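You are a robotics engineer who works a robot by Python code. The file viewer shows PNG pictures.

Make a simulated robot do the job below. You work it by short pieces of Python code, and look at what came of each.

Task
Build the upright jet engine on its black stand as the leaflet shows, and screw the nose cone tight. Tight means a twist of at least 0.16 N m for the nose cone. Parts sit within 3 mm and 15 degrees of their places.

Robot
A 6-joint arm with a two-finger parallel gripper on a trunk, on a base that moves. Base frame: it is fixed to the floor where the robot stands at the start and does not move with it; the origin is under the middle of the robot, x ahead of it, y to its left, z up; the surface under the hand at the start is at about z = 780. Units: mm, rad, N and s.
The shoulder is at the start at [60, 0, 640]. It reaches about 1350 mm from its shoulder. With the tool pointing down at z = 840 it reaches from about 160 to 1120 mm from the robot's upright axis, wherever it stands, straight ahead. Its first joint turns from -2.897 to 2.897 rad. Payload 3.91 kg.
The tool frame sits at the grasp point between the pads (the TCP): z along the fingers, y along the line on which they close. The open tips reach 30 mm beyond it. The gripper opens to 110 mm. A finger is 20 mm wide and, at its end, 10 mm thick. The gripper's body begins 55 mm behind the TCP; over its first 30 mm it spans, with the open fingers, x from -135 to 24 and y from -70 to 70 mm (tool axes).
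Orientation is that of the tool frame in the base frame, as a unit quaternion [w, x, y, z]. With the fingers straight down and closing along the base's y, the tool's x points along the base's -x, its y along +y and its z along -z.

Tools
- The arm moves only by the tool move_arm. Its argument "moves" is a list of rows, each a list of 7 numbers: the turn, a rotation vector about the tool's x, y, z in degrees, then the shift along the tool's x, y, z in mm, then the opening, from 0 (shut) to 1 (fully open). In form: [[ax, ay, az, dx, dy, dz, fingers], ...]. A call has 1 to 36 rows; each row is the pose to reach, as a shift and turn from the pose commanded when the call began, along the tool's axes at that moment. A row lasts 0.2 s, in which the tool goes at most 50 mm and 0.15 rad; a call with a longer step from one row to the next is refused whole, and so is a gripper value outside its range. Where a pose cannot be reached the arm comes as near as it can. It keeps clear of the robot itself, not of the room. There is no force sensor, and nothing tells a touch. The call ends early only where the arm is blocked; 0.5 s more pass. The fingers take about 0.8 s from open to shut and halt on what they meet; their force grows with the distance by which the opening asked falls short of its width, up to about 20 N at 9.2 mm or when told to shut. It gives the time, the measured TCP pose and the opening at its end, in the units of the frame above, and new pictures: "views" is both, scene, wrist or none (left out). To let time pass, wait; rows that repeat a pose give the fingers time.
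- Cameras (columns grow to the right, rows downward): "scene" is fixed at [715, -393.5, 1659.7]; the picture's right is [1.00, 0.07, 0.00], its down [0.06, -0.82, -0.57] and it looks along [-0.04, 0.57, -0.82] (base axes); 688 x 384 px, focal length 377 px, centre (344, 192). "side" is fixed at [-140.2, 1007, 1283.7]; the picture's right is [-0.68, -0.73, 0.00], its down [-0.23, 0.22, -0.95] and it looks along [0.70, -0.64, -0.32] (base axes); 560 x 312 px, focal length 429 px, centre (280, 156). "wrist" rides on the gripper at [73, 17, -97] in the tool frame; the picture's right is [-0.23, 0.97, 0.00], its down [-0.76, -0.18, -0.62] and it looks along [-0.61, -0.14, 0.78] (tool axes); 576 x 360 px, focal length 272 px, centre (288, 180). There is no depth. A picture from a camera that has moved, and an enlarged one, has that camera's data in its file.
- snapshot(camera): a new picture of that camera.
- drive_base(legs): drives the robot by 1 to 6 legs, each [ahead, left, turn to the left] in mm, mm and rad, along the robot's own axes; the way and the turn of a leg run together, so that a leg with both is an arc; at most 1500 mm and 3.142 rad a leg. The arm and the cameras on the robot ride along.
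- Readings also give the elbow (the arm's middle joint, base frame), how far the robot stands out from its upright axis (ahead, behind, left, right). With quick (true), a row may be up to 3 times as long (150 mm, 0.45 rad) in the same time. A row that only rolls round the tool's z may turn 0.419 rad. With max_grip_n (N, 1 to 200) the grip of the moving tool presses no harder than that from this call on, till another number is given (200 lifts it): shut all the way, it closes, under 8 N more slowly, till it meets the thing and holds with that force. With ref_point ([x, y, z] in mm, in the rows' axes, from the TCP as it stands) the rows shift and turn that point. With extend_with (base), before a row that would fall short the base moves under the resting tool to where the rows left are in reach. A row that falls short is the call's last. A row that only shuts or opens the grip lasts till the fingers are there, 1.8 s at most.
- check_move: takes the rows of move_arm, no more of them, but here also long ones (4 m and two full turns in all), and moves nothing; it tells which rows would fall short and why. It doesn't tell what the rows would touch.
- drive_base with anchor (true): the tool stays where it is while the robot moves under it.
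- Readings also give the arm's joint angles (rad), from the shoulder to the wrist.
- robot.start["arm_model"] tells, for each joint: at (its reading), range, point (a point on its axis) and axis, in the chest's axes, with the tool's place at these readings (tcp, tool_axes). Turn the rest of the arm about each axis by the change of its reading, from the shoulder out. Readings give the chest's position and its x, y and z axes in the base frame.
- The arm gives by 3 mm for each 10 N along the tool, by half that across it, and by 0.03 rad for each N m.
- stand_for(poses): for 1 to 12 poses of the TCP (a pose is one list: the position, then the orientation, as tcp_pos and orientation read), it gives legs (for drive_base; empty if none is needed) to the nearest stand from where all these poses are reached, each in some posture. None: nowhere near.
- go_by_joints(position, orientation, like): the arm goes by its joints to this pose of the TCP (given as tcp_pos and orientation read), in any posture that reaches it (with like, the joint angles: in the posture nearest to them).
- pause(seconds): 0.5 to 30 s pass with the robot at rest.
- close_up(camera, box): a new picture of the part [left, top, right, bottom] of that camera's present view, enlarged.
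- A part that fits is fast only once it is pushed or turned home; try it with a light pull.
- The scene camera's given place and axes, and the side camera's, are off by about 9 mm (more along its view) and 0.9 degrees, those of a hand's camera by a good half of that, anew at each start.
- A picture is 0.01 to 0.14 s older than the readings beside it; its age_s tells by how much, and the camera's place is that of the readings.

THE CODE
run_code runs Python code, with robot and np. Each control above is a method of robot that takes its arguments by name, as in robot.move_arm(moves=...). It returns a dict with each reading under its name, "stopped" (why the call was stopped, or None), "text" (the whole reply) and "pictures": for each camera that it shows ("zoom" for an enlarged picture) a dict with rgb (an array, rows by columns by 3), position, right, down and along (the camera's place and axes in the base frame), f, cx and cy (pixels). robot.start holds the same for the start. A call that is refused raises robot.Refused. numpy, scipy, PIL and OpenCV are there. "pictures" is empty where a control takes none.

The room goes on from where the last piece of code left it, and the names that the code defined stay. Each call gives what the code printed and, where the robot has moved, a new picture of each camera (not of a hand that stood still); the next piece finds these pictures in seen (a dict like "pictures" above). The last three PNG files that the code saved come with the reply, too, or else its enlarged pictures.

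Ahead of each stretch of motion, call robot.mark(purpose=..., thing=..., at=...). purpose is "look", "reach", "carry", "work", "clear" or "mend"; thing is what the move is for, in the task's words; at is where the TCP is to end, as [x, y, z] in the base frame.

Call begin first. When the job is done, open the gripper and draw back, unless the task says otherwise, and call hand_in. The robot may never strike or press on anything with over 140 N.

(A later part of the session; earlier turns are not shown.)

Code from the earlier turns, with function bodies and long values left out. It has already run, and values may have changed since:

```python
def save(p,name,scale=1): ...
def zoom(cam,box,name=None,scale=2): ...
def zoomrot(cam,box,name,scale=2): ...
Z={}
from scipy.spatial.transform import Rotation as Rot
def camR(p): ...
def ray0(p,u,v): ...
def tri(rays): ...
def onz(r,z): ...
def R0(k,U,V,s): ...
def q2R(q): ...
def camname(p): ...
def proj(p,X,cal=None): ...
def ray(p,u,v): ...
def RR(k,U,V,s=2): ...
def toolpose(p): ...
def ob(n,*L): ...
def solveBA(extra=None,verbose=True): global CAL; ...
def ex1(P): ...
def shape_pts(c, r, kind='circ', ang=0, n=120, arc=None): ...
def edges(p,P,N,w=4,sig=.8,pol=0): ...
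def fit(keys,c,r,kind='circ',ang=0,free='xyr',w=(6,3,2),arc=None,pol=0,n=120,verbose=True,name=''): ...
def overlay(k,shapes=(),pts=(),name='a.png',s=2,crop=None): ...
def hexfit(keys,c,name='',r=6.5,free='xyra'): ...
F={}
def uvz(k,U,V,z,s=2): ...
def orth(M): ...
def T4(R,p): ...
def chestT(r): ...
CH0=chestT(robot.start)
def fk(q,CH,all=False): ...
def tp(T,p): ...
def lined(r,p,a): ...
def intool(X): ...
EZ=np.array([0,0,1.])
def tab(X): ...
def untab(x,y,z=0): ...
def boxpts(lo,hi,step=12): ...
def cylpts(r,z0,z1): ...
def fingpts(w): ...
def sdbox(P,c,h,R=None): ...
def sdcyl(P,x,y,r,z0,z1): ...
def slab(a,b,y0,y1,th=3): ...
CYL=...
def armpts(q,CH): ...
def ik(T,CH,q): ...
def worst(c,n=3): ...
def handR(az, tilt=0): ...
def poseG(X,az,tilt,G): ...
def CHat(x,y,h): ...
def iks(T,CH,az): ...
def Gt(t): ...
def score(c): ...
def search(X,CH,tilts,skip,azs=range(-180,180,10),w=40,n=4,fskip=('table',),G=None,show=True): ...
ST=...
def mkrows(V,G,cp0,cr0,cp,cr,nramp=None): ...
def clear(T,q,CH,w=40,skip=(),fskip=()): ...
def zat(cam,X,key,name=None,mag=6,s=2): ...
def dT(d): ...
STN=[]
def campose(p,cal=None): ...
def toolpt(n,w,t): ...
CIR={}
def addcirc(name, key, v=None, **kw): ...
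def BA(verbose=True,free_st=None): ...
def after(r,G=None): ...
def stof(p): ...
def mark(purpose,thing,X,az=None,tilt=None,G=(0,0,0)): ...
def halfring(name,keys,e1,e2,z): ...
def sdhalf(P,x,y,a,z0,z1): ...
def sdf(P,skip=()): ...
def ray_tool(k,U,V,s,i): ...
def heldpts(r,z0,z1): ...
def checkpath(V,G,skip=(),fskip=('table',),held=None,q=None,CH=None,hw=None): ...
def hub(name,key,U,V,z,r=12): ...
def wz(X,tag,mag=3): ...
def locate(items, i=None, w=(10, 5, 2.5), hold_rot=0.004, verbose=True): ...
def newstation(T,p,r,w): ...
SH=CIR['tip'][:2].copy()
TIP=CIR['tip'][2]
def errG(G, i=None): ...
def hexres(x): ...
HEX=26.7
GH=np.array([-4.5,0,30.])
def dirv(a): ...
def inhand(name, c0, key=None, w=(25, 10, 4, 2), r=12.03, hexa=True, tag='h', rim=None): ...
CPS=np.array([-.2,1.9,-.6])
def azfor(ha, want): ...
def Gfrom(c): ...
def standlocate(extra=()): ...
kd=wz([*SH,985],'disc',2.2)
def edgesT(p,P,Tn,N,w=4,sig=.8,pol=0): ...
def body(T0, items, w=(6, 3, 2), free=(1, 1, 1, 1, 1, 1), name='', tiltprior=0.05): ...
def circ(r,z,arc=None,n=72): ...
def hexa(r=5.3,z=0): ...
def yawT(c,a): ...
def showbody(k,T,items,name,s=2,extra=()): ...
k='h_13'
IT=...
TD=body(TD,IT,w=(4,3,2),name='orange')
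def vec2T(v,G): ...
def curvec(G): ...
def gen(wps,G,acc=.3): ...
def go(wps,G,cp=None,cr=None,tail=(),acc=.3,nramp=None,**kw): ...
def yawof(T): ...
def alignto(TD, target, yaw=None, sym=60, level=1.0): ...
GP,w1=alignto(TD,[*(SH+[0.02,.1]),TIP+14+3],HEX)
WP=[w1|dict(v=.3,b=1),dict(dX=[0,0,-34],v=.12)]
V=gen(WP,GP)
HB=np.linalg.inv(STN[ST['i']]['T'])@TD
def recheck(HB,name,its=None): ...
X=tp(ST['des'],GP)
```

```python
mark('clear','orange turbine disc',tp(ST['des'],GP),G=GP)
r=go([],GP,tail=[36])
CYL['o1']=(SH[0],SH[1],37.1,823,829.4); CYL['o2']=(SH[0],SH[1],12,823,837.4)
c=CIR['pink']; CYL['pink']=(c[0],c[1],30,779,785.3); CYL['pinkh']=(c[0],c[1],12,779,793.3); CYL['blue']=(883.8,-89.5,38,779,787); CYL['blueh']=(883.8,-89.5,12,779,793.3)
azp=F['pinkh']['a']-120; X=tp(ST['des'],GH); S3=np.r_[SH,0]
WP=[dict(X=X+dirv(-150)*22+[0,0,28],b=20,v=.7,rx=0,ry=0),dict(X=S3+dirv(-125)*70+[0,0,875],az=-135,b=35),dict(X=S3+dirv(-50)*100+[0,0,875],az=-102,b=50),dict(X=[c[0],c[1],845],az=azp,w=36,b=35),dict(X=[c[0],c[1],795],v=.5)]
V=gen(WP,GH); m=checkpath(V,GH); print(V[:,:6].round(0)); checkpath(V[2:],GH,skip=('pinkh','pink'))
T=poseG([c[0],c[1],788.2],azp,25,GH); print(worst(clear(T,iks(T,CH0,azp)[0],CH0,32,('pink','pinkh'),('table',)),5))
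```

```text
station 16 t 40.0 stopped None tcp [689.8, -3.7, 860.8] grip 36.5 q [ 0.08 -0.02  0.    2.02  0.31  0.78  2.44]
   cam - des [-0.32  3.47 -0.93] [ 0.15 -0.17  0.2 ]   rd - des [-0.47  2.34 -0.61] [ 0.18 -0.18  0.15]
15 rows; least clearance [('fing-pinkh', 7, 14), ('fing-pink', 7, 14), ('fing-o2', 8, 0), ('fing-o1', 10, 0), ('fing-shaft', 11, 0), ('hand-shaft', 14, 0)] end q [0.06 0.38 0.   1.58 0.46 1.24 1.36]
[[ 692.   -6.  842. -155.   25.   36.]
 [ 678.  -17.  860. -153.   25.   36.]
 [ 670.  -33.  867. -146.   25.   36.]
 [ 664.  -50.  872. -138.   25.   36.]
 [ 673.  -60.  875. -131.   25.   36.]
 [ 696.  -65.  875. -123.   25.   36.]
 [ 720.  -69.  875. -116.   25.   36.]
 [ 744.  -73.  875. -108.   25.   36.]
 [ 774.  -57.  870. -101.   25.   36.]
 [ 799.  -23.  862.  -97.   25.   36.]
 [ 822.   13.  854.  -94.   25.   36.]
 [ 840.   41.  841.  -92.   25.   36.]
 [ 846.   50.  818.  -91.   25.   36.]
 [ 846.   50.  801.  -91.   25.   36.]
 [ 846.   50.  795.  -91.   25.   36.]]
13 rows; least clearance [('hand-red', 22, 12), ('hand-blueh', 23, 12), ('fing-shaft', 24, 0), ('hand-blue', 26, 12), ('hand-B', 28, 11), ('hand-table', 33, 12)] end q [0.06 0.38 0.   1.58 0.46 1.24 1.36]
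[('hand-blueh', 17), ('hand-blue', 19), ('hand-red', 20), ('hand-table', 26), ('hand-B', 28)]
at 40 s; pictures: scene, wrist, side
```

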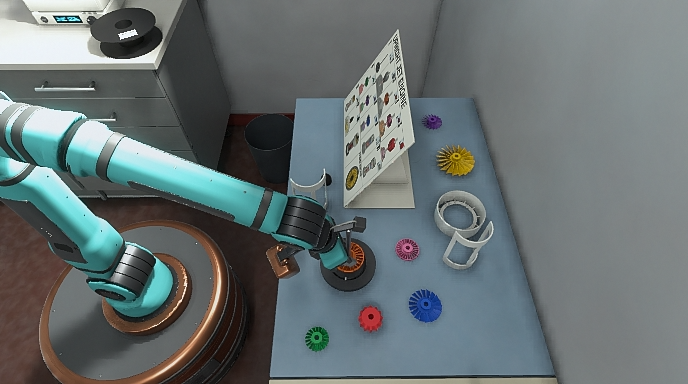

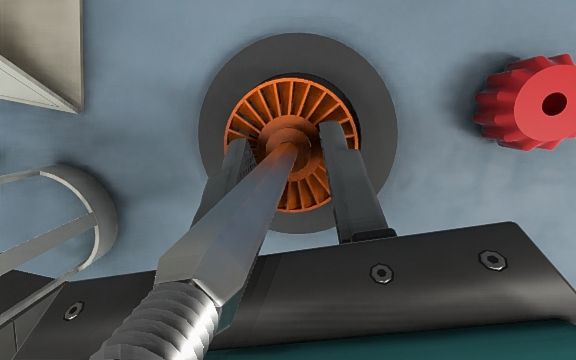

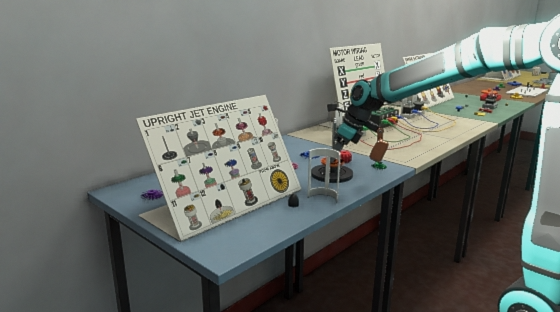

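```python
mark('reach','pink turbine disc',[c[0],c[1],788.2],az=azp,G=GH)
r=go(WP,GH,cp=[-.2,1.0,-.3],nramp=8)
def seehub(name,c0,a0,z=None):
    T0=yawT(c0,a0); k=wz(c0,'h',5); a=ST['az']+180-a0
    IT=[(k,hexa(),1),(k,circ(12.03,0,(a-50,a+50)),1),(k,circ(12.03,0,(a+150,a+210)),1)]
    T=body(T0,IT,w=(30,15,6,3,2),free=(1,1,1,0,0,1),name=name); showbody(k,T,IT,'a.png'); print('seen - known',T[:3,3]-c0); return T
T=seehub('pink',c[:3],F['pinkh']['a'])
zat('side',[*SH,835],'tmpd'); v=fit(['tmpd'],[*SH,829.3],37.1,free='z',name='orange rim top',arc=(40,230)); overlay('tmpd',[v],name='b.png',s=2.5)
```

```text
station 17 t 43.5 stopped None tcp [845.7, 42.9, 824.5] grip 36.5 q [0.06 0.37 0.   1.58 0.47 1.24 1.36]
   cam - des [0.4  2.03 0.93] [0.43 0.21 0.19]   rd - des [-0.43  1.15  0.41] [0.34 0.12 0.14]
pink at [846.17  49.71 793.34] axis (deg) [0. 0.] yaw 29.23 [('h_17', 72, 72), ('h_17', 68, 72), ('h_17', 71, 72)]
seen - known [-0.07 -0.64  0.06]
orange rim top circ {'x': 699.88, 'y': -0.44, 'z': 829.01, 'r': 37.1, 'a': 0.0} inl 92 / 106 med 0.25
at 44 s; pictures: scene, wrist, side, a.png, b.png
```

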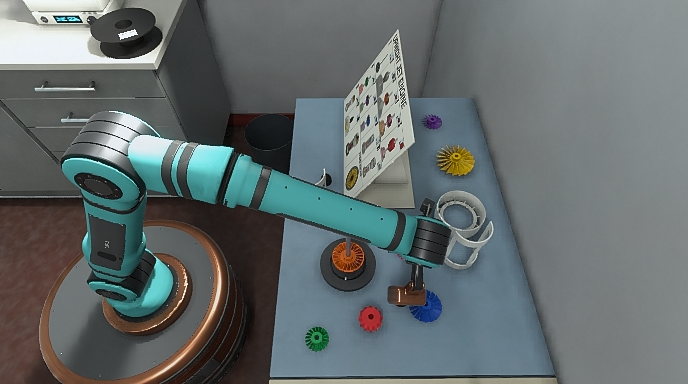

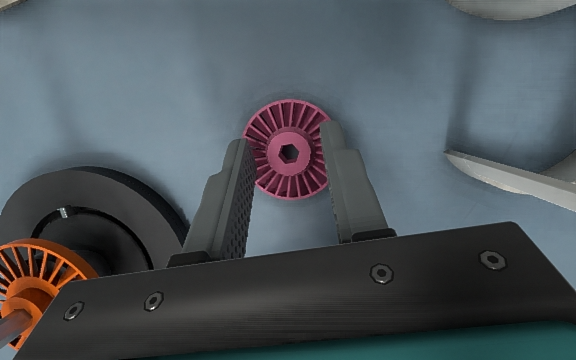

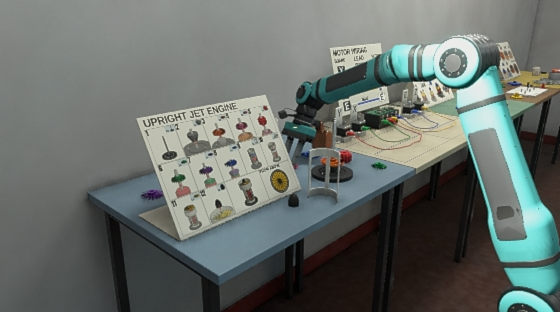

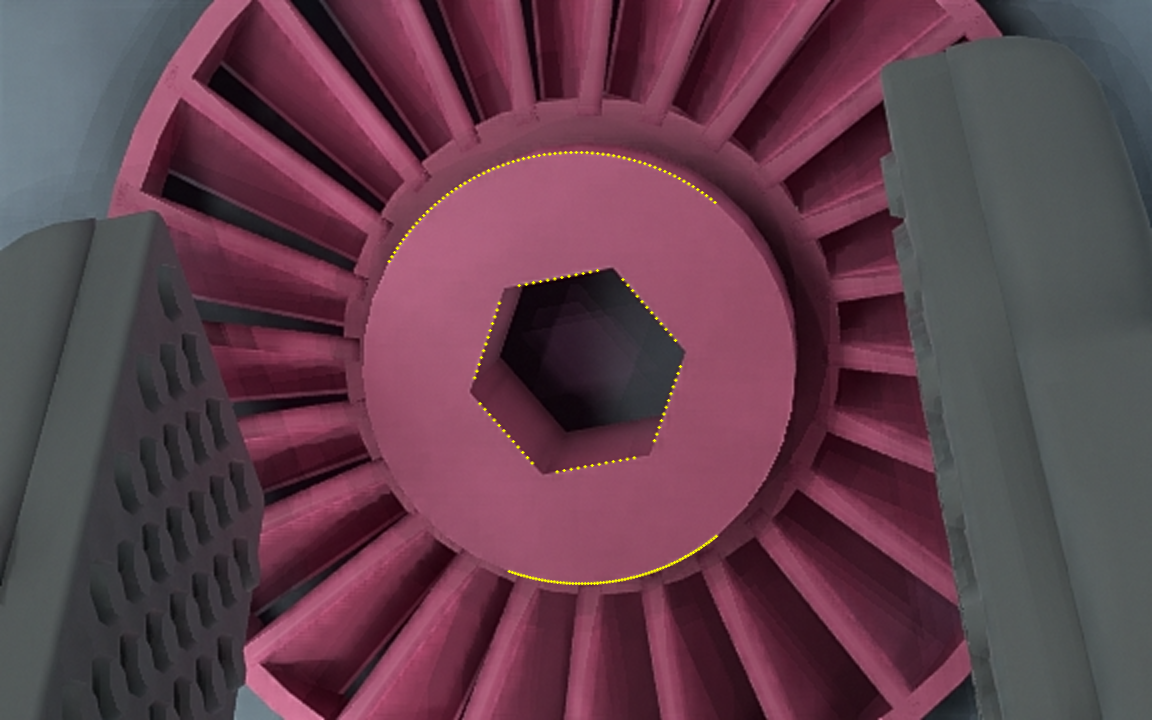

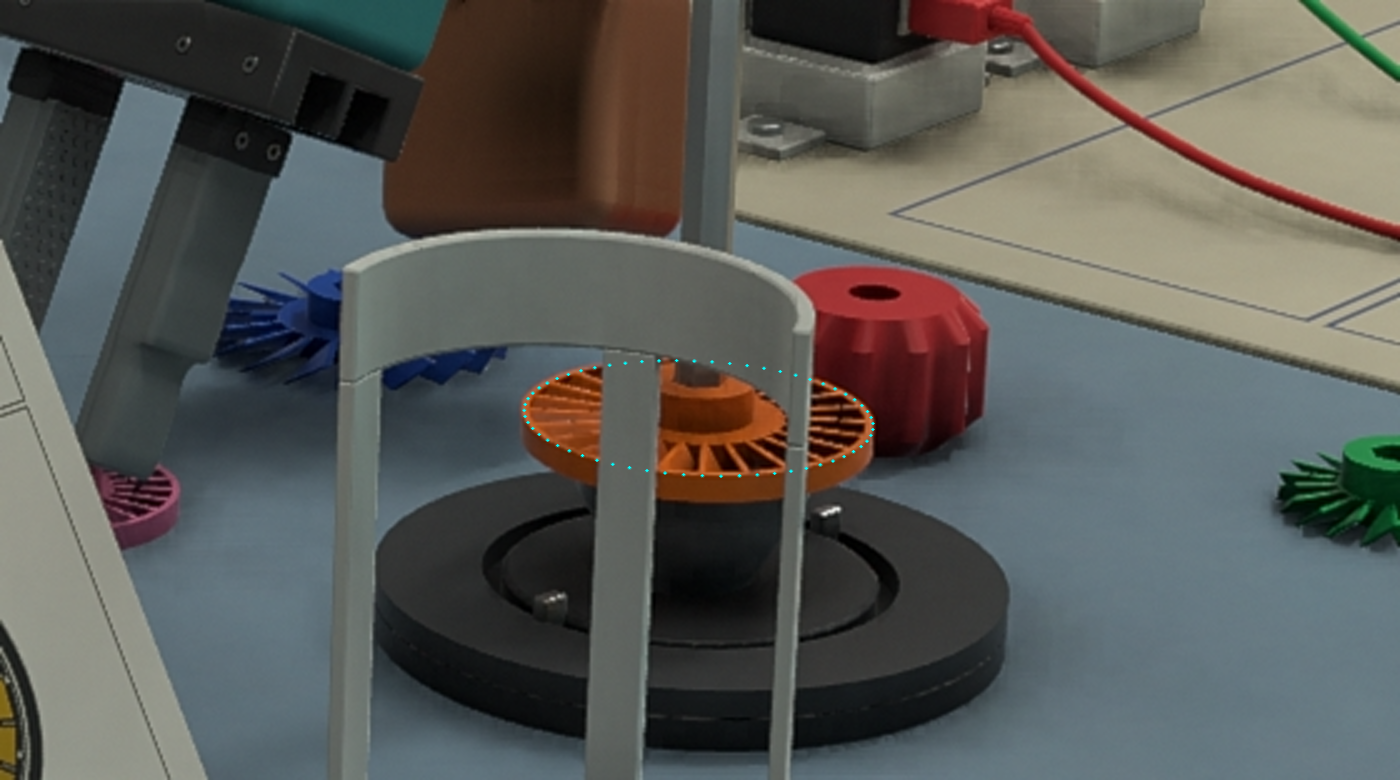

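```python
def griphub(name,T,G,depth=5.1):
    go([dict(X=T[:3,3]-[0,0,depth],w=31,v=.15)],G); go([],G,tail=[0],max_grip_n=7.5)
    T=seehub(name,T[:3,3],yawof(T)); assert 19<ST['gw']<24.5; return T
def carryto(name,T,want,via,rad,cp=CPS,h=14,force=11):
    GP=Gfrom(T[:3,3]); az=azfor(yawof(T),want); HB=np.linalg.inv(ST['des'])@T; print('az',az)
    WP=via+[dict(X=[*SH,TIP+h+28],az=az,b=14,v=.8),dict(X=[*SH,TIP+h+6],v=.25)]
    V=gen(WP,GP); m=checkpath(V,GP,held=heldpts(rad,-h,-8),hw=22); assert m>4
    mark('carry',name,[*SH,TIP+h+6],az=az,G=GP); go(WP,GP,cp=cp,nramp=8,max_grip_n=force); return GP,HB
T=griphub('pink',T,GH)
CYL.pop('pink');CYL.pop('pinkh')
GP,HB=carryto('pink turbine disc',T,-95,[dict(X=T[:3,3]+[-15,-8,205],b=70,v=.8)],29)
```

```text
station 18 t 44.3 stopped None tcp [846.8, 41.6, 818.0] grip 31.2 q [0.06 0.37 0.   1.59 0.47 1.24 1.35]
   cam - des [ 0.5   1.22 -0.11] [0.42 0.21 0.25]   rd - des [0.74 0.49 0.67] [0.42 0.2  0.15]
station 19 t 46.0 stopped None tcp [846.7, 42.4, 818.2] grip 20.5 q [0.06 0.37 0.   1.59 0.47 1.23 1.35]
   cam - des [1.62 0.7  0.36] [0.16 0.1  0.24]   rd - des [0.64 1.29 0.87] [0.09 0.18 0.23]
pink at [846.15  49.8  793.56] axis (deg) [0. 0.] yaw 29.29 [('h_19', 66, 68), ('h_19', 63, 72), ('h_19', 66, 72)]
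seen - known [-0.01  0.09  0.22]
az -93.27613288692424
12 rows; least clearance [('held-shaft', 6, 11), ('fing-shaft', 14, 11), ('hand-red', 22, 0), ('hand-blueh', 28, 0), ('hand-B', 29, 0), ('hand-blue', 31, 0)] end q [0.15 0.08 0.   1.62 0.44 1.49 1.43]
station 20 t 48.9 stopped None tcp [700.2, -7.1, 1016.1] grip 20.3 q [0.15 0.07 0.   1.62 0.44 1.49 1.43]
   cam - des [0.52 1.26 0.13] [ 0.35 -0.18  0.12]   rd - des [0.8  2.02 0.6 ] [ 0.33 -0.15  0.17]
at 49 s; pictures: scene, wrist, side, a.png
```

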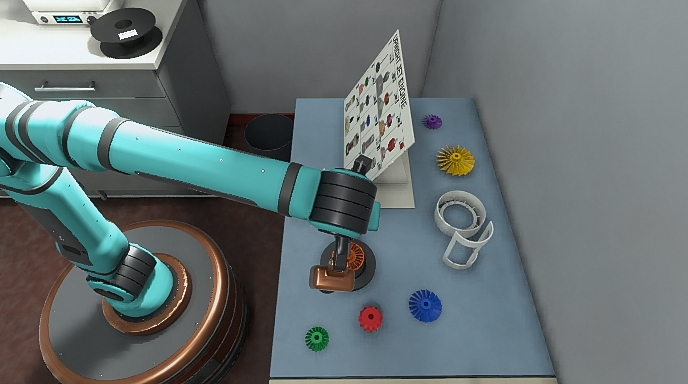

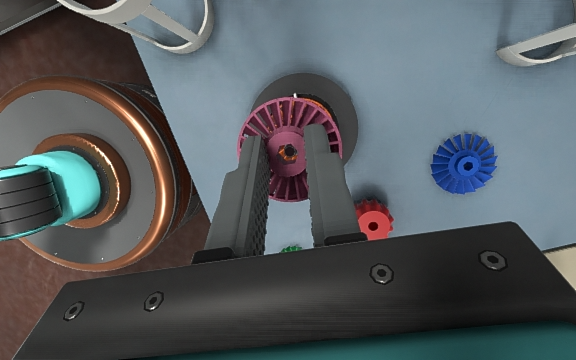

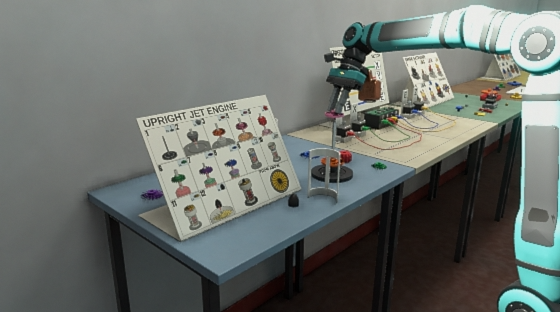

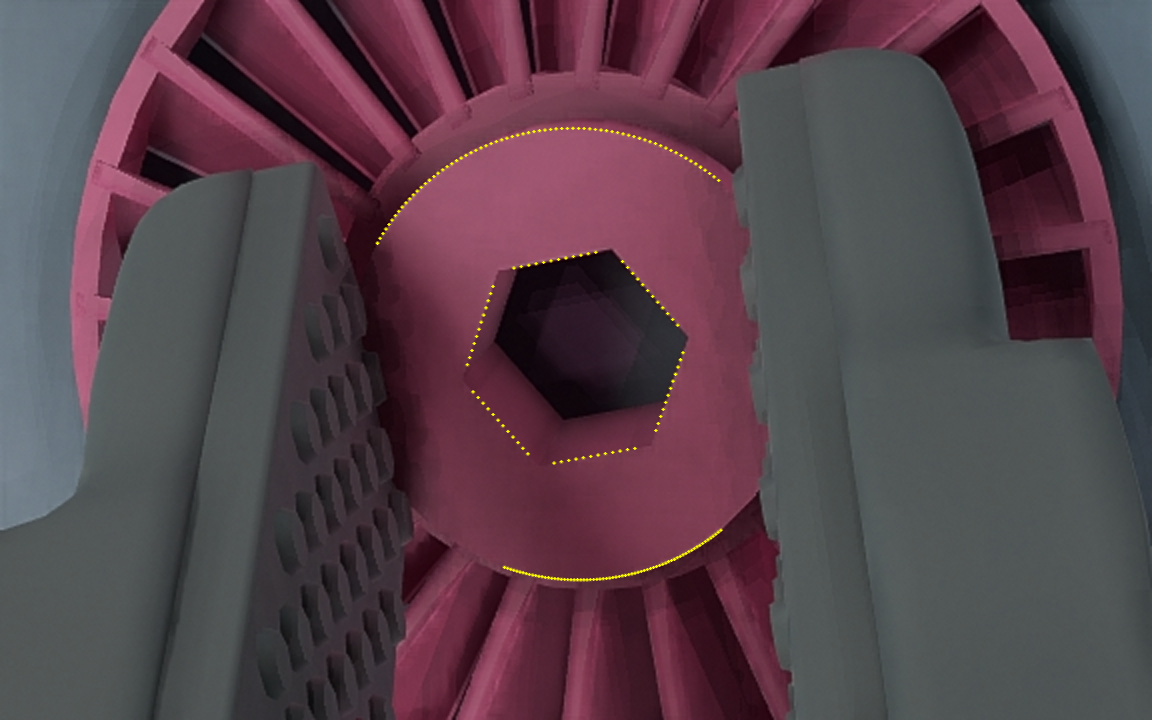

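```python
def seetip(T):
    k='h_%d'%ST['i']; best=None
    for dx in (-1.5,0,1.5):
        for dy in (-1.5,0,1.5):
            try: t=fit([k],[SH[0]+dx,SH[1]+dy,TIP],2.95,free='xy',w=(8,4,2),verbose=False)
            except Exception: continue
            e,nn,ok=t['E'][k]; P,N=shape_pts(t['c'],2.95); sc=(ok&(abs(np.sum((proj(Z[k],P)-e)*nn,1))<.5)).sum()
            if best is None or sc>best[0]: best=(sc,t)
    t=best[1]; print('tip inliers',best[0],'seen - known',t['c'][:2]-SH,'bore - tip',T[:2,3]-t['c'][:2],'hex err',(yawof(T)-HEX+30)%60-30)
    overlay(k,[t,tp(T,hexa()[0]),tp(T,hexa(z=-14)[0])],name='a.png'); return t
T=recheck(HB,'pink'); t=seetip(T)
zat('side',[*SH,TIP+10],'tmpd'); Tq=T.copy(); Tq[:2,3]+=SH-t['c'][:2]; overlay('tmpd',[tp(Tq,circ(29,-14)[0]),tp(Tq,circ(29,-8)[0])],name='b.png',s=2.5)
```

```text
pink at [699.88  -0.44 991.77] axis (deg) [-0.  0.] yaw 26.64 [('h_20', 69, 72), ('h_20', 70, 72), ('h_20', 71, 72)]
moved in grip [-0.    0.    0.04] -0.1
tip inliers 120 seen - known [-0.73 -1.27] bore - tip [0.73 1.27] hex err -0.06312761129963462
at 49 s; pictures: a.png, b.png
```

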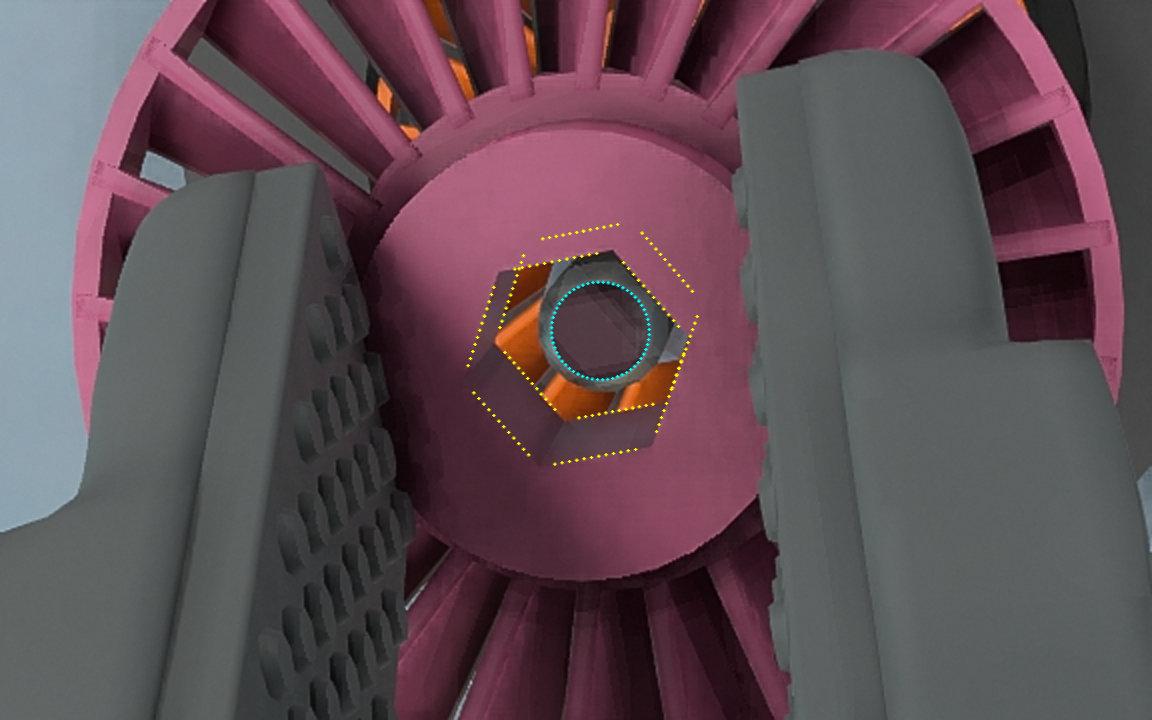

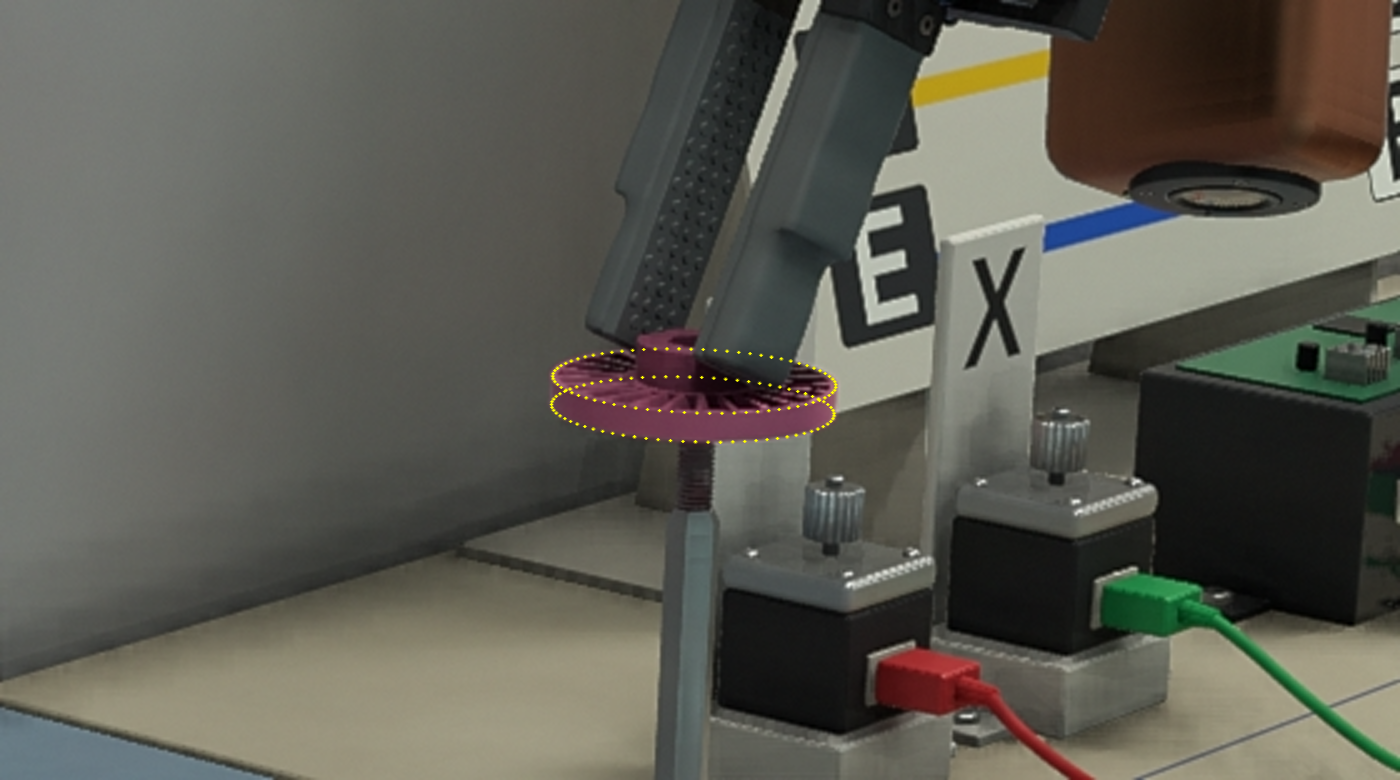

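```python
def thread(name,T,t,HB,ztop,h=14,drift=(0,-.3)):
    GP,w1=alignto(T,[*t['c'][:2],T[2,3]-2],HEX,level=0)
    mark('carry',name,[*SH,ztop],G=GP)
    go([w1|dict(v=.06,b=1),dict(X=np.r_[w1['X'][:2],944+h],v=.13)],GP)
    T0=ST['des']@HB; T=recheck(HB,name); d=T[:3,3]-T0[:3,3]; dz=ST['r']['tcp_pos'][2]-ST['des'][2,3]
    assert abs(d).max()<1.3 and dz<3.5,'did not go on'
    X=tp(ST['des'],GP); X[2]=ztop+.5; X[:2]+=drift
    go([dict(X=X,v=.45)],GP); T=recheck(HB,name); return GP
GP=thread('pink turbine disc',T,t,HB,851.3)
zat('side',[*SH,850],'tmpd','b.png',s=2.5)
```

```text
shift [-0.73 -1.27 -2.  ] yaw 0.06 level [0. 0.]
station 21 t 50.5 stopped None tcp [699.2, -9.4, 981.9] grip 20.3 q [0.15 0.08 0.   1.68 0.45 1.44 1.4 ]
   cam - des [ 1.48  2.46 -0.  ] [ 0.44 -0.08  0.2 ]   rd - des [0.52 0.99 0.17] [ 0.33 -0.15  0.11]
pink turbine disc at [699.15  -1.71 957.98] axis (deg) [-0.  0.] yaw 26.68 [('h_21', 52, 70), ('h_21', 66, 72), ('h_21', 70, 72)]
moved in grip [-0.    0.    0.02] -0.1
station 22 t 52.2 stopped None tcp [700.1, -9.5, 875.8] grip 20.3 q [0.15 0.11 0.   1.84 0.46 1.26 1.31]
   cam - des [1.16 1.54 1.14] [ 0.46 -0.23  0.08]   rd - des [1.42 1.19 0.27] [ 0.42 -0.07  0.13]
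pink turbine disc at [699.17  -2.   851.78] axis (deg) [-0.  0.] yaw 26.76 [('h_22', 35, 41), ('h_22', 69, 72), ('h_22', 45, 49)]
moved in grip [0.02 0.02 0.02] -0.0
at 52 s; pictures: scene, wrist, side, a.png, b.png
```

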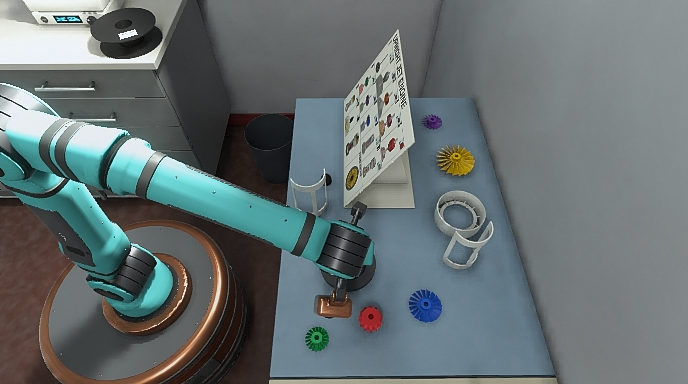

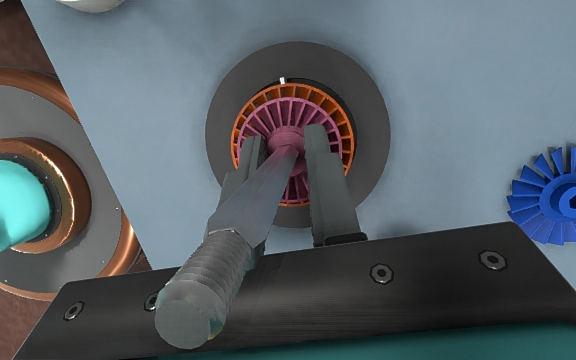

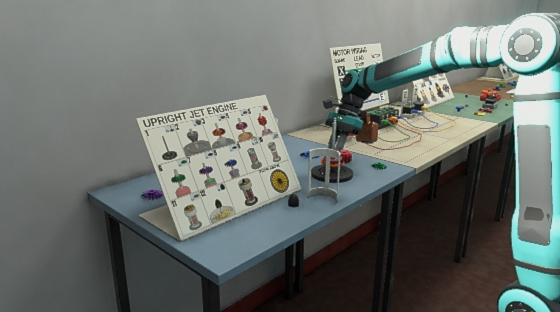

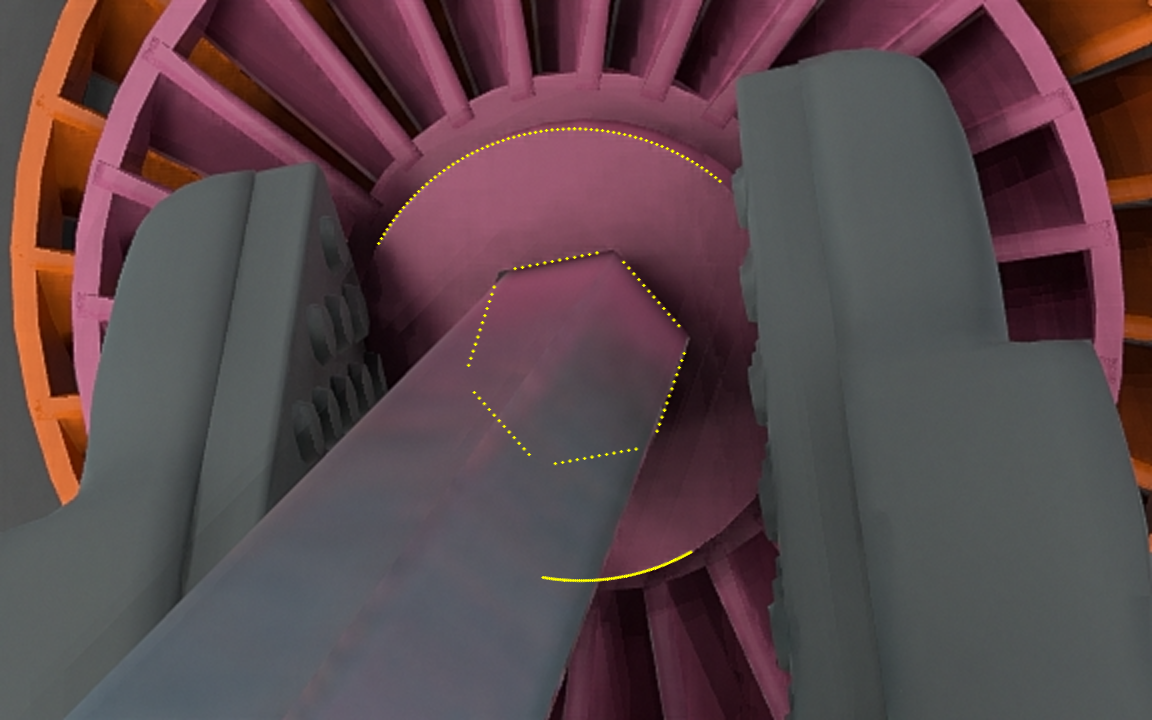

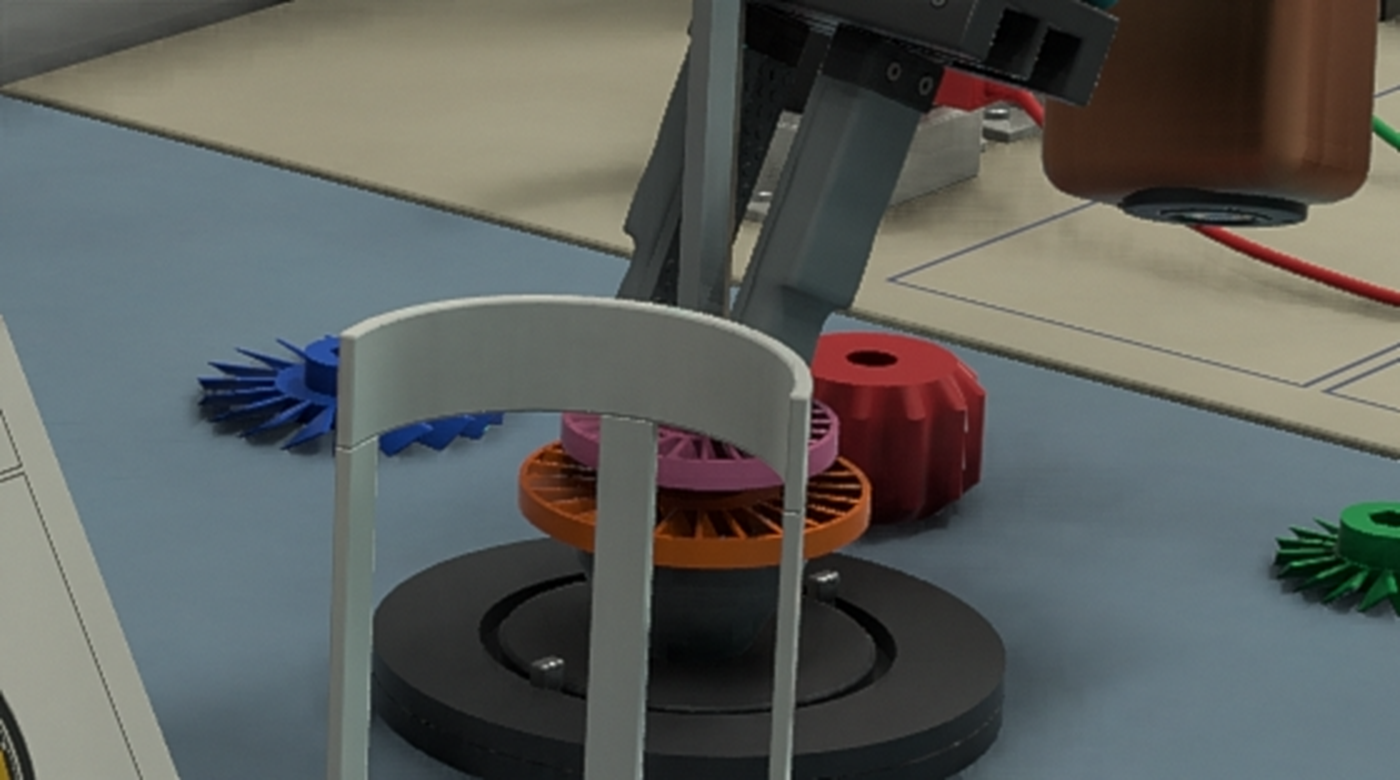

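```python
mark('clear','pink turbine disc',tp(ST['des'],GP),G=GP)
r=go([],GP,tail=[38])
CYL['p1']=(SH[0],SH[1],29,837,843.4); CYL['p2']=(SH[0],SH[1],12,837,851.4)
print('cable',[onz(ray(Z['p5'],u,v),783) for u,v in [(547,213),(560,190),(575,178),(560,240)]], 'Y motor foot',uvz('d2',730,650,781,2.5),uvz('d2',810,642,781,2.5))
c=CIR['red']; ribs=np.array([uvz('s2',u,v,807)-c[:3] for u,v in [(965,185),(1114,333),(1040,205),(890,203),(1090,254),(843,249),(821,322)]]); print(np.hypot(ribs[:,0],ribs[:,1]),np.degrees(np.arctan2(ribs[:,1],ribs[:,0]))%30)
CYL['red']=(c[0],c[1],27,779,813.3); G3=np.array([-3,0,30.]); X=tp(ST['des'],G3)
WP=[dict(X=X+dirv(-93)*28+[0,0,16],w=50,b=15,v=.7),dict(X=[c[0]-8,c[1]+20,850],az=-104,w=70,b=25),dict(X=[c[0],c[1],825],b=10,v=.6),dict(X=[c[0],c[1],793],v=.4)]
V=gen(WP,G3); m=checkpath(V,G3); print(V[:,:6].round(0))
```

```text
station 23 t 52.8 stopped None tcp [700.1, -8.4, 875.8] grip 38.5 q [0.15 0.11 0.   1.84 0.46 1.26 1.31]
   cam - des [0.95 1.03 0.76] [ 0.45 -0.19  0.06]   rd - des [1.42 2.29 0.27] [ 0.42 -0.07  0.13]
cable [array([ 753.04, -341.98,  783.  ]), array([ 784.89, -334.02,  783.  ]), array([ 805.62, -338.3 ,  783.  ]), array([ 731.59, -381.99,  783.  ])] Y motor foot [ 910.28 -284.79  781.  ] [ 900.78 -306.68  781.  ]
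[26.74 26.78 27.12 26.96 27.03 26.88 26.84] [2.64 2.73 1.86 3.94 4.83 0.54 0.91]
8 rows; least clearance [('fing-p1', 6, 0), ('fing-red', 8, 6), ('fing-p2', 10, 0), ('fing-shaft', 15, 0), ('hand-shaft', 16, 0), ('fing-o2', 19, 0)] end q [0.32 0.26 0.   1.75 0.47 1.2  1.3 ]
[[ 699.  -11.  853.  -93.   25.   42.]
 [ 702.  -33.  861.  -94.   25.   51.]
 [ 721.  -66.  857.  -98.   25.   59.]
 [ 742. -100.  851. -102.   25.   67.]
 [ 755. -124.  835. -104.   25.   70.]
 [ 758. -133.  815. -104.   25.   70.]
 [ 758. -133.  799. -104.   25.   70.]
 [ 758. -133.  793. -104.   25.   70.]]
at 53 s; pictures: scene, wrist, side
```

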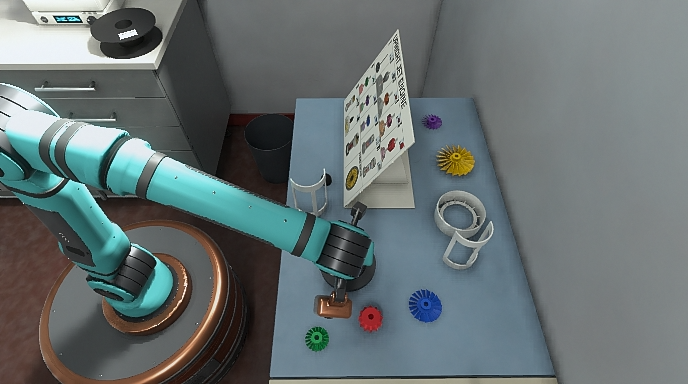

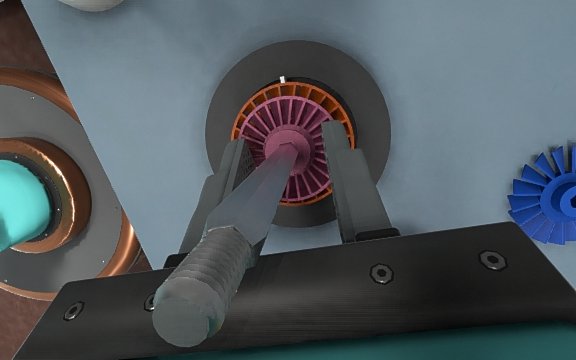

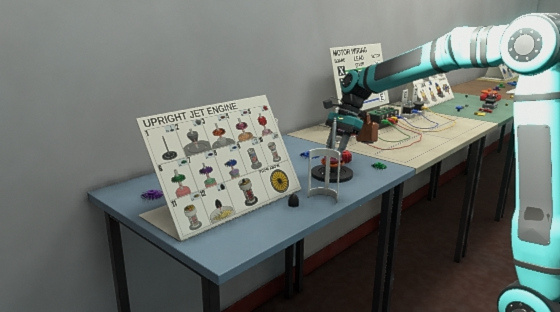

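```python
WP[1]['az']=-102.5
mark('reach','red combustor drum',[c[0],c[1],793],az=-102.5,G=G3)
r=go(WP,G3,cp=[-.6,1.6,-.4],nramp=6)
def seered(c0,free=(1,1,1,0,0,0),T0=None):
    T0=yawT(c0,0) if T0 is None else T0; k=wz(T0[:3,3],'h',3.2); a=ST['az']+180
    IT=[(k,circ(6.15,0),1),(k,circ(20.06,0),1)]
    T=body(T0,IT,w=(20,10,5,2),free=free,name='red'); showbody(k,T,IT,'a.png'); print('seen - assumed',T[:3,3]-T0[:3,3]); return T
T=seered(c[:3])
zat('side',[*SH,850],'tmpd'); v=fit(['tmpd'],[*SH,837.3],29,free='z',name='pink rim bottom',arc=(80,190),w=(4,2)); overlay('tmpd',[v],name='b.png',s=2.5)
```

```text
station 24 t 54.9 stopped None tcp [756.8, -140.9, 822.2] grip 70.2 q [0.32 0.26 0.   1.75 0.47 1.22 1.28]
   cam - des [-0.4   0.74  0.55] [0.47 0.11 0.58]   rd - des [0.56 1.59 0.74] [0.39 0.07 0.38]
red at [ 758.54 -133.34  813.63] axis (deg) [0. 0.] yaw 0.0 [('h_24', 72, 72), ('h_24', 72, 72)]
seen - assumed [ 0.14 -0.58  0.35]
pink rim bottom circ {'x': 699.88, 'y': -0.44, 'z': 837.06, 'r': 29.0, 'a': 0.0} inl 78 / 89 med 0.12
at 55 s; pictures: scene, wrist, side, a.png, b.png
```

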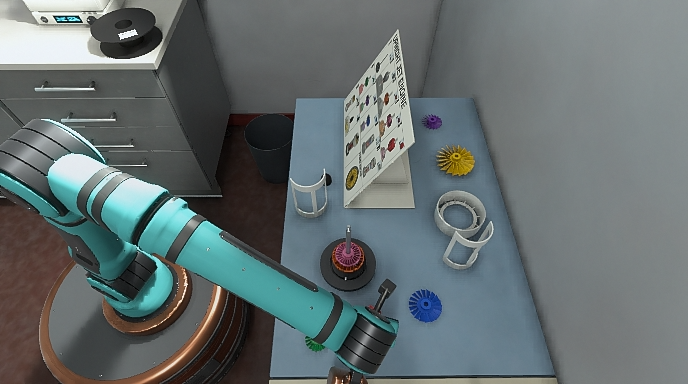

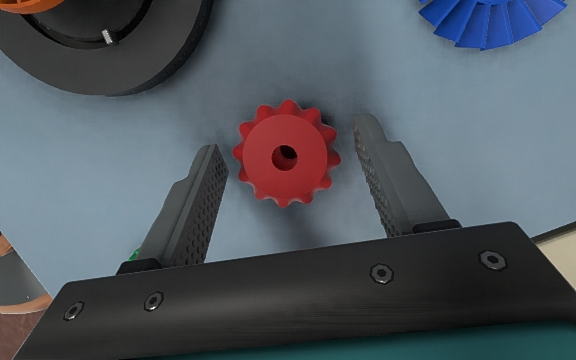

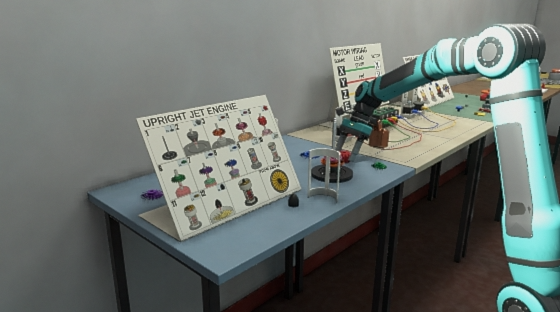

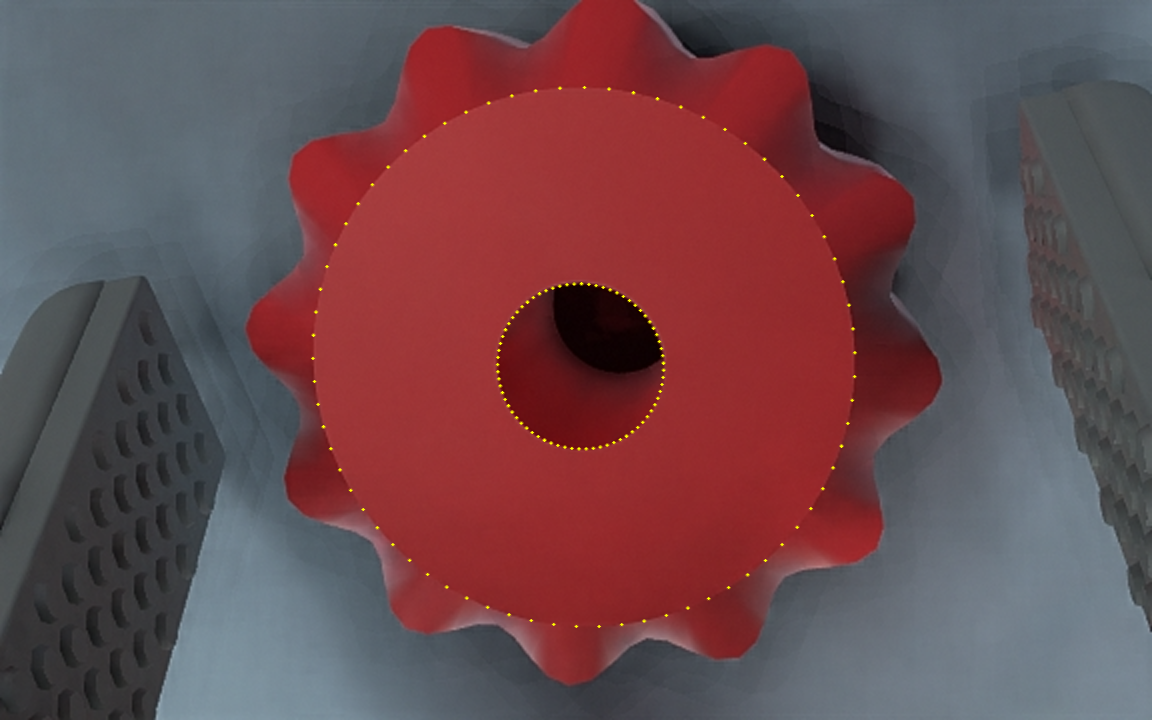

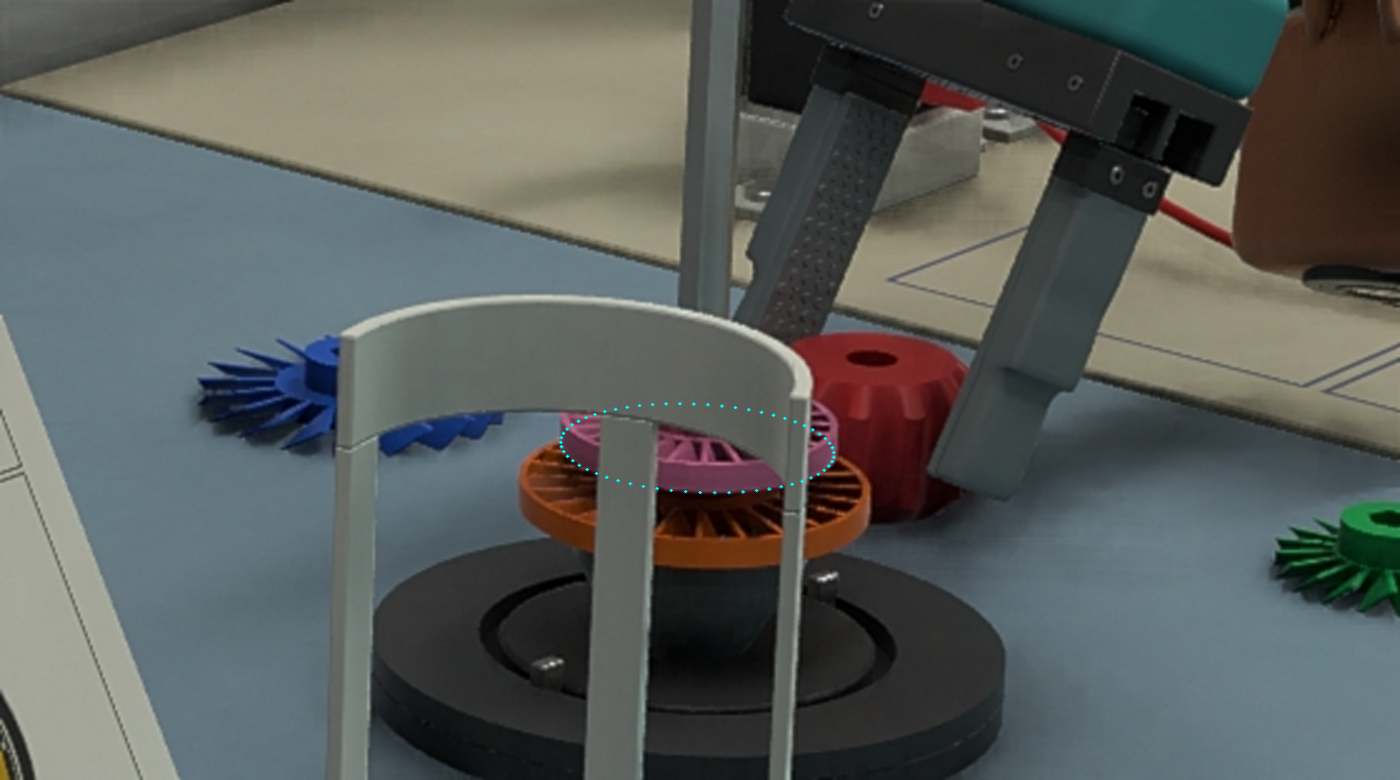

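```python
r=go([],G3,tail=[0],max_grip_n=7.5); T=seered(T[:3,3]); assert 44<ST['gw']<56
CYL.pop('red'); GP=Gfrom(T[:3,3]); HB=np.linalg.inv(ST['des'])@T
WP=[dict(X=T[:3,3]+[-6,14,215],b=60,v=.8),dict(X=[*SH,TIP+34+26],az=-108,b=14,v=.8),dict(X=[*SH,TIP+34+5],v=.25)]
V=gen(WP,GP); m=checkpath(V,GP,held=heldpts(27,-34,0),hw=52); assert m>4
mark('carry','red combustor drum',[*SH,TIP+39],az=-108,G=GP); r=go(WP,GP,cp=[-.8,1.2,-.6],nramp=6,max_grip_n=11)
T=seered(None,T0=ST['des']@HB)
k=wz([*SH,TIP],'h',6); save(Z[k],'a.png',2)
zat('side',[*SH,TIP+10],'tmpd'); overlay('tmpd',[tp(T,circ(20,0)[0]),tp(T,circ(20,-34)[0])],name='b.png',s=2.5)
```

```text
station 25 t 57.8 stopped None tcp [757.7, -141.0, 822.1] grip 52.4 q [0.32 0.26 0.   1.75 0.47 1.22 1.28]
   cam - des [ 1.21  1.97 -1.12] [ 0.37  0.09 -0.03]   rd - des [1.46 1.49 0.64] [0.31 0.07 0.05]
red at [ 758.19 -133.73  813.88] axis (deg) [0. 0.] yaw 0.0 [('h_25', 72, 72), ('h_25', 70, 72)]
seen - assumed [-0.34 -0.39  0.25]
12 rows; least clearance [('held-shaft', 5, 11), ('fing-shaft', 26, 11), ('self', 32, 9), ('hand-motors', 36, 0), ('hand-table', 41, 0), ('held-stand', 50, 0)] end q [0.15 0.04 0.   1.67 0.44 1.38 1.66]
station 26 t 61.4 stopped None tcp [697.5, -8.6, 1017.5] grip 52.6 q [0.15 0.03 0.   1.67 0.45 1.38 1.66]
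   cam - des [ 0.51  1.17 -1.27] [ 0.53 -0.07  0.04]   rd - des [ 0.4   0.37 -0.81] [0.32 0.08 0.11]
red at [ 699.88   -0.44 1010.75] axis (deg) [ 0. -0.] yaw -5.5 [('h_26', 72, 72), ('h_26', 70, 70)]
seen - assumed [0.   0.01 0.02]
at 61 s; pictures: scene, wrist, side, a.png, b.png
```

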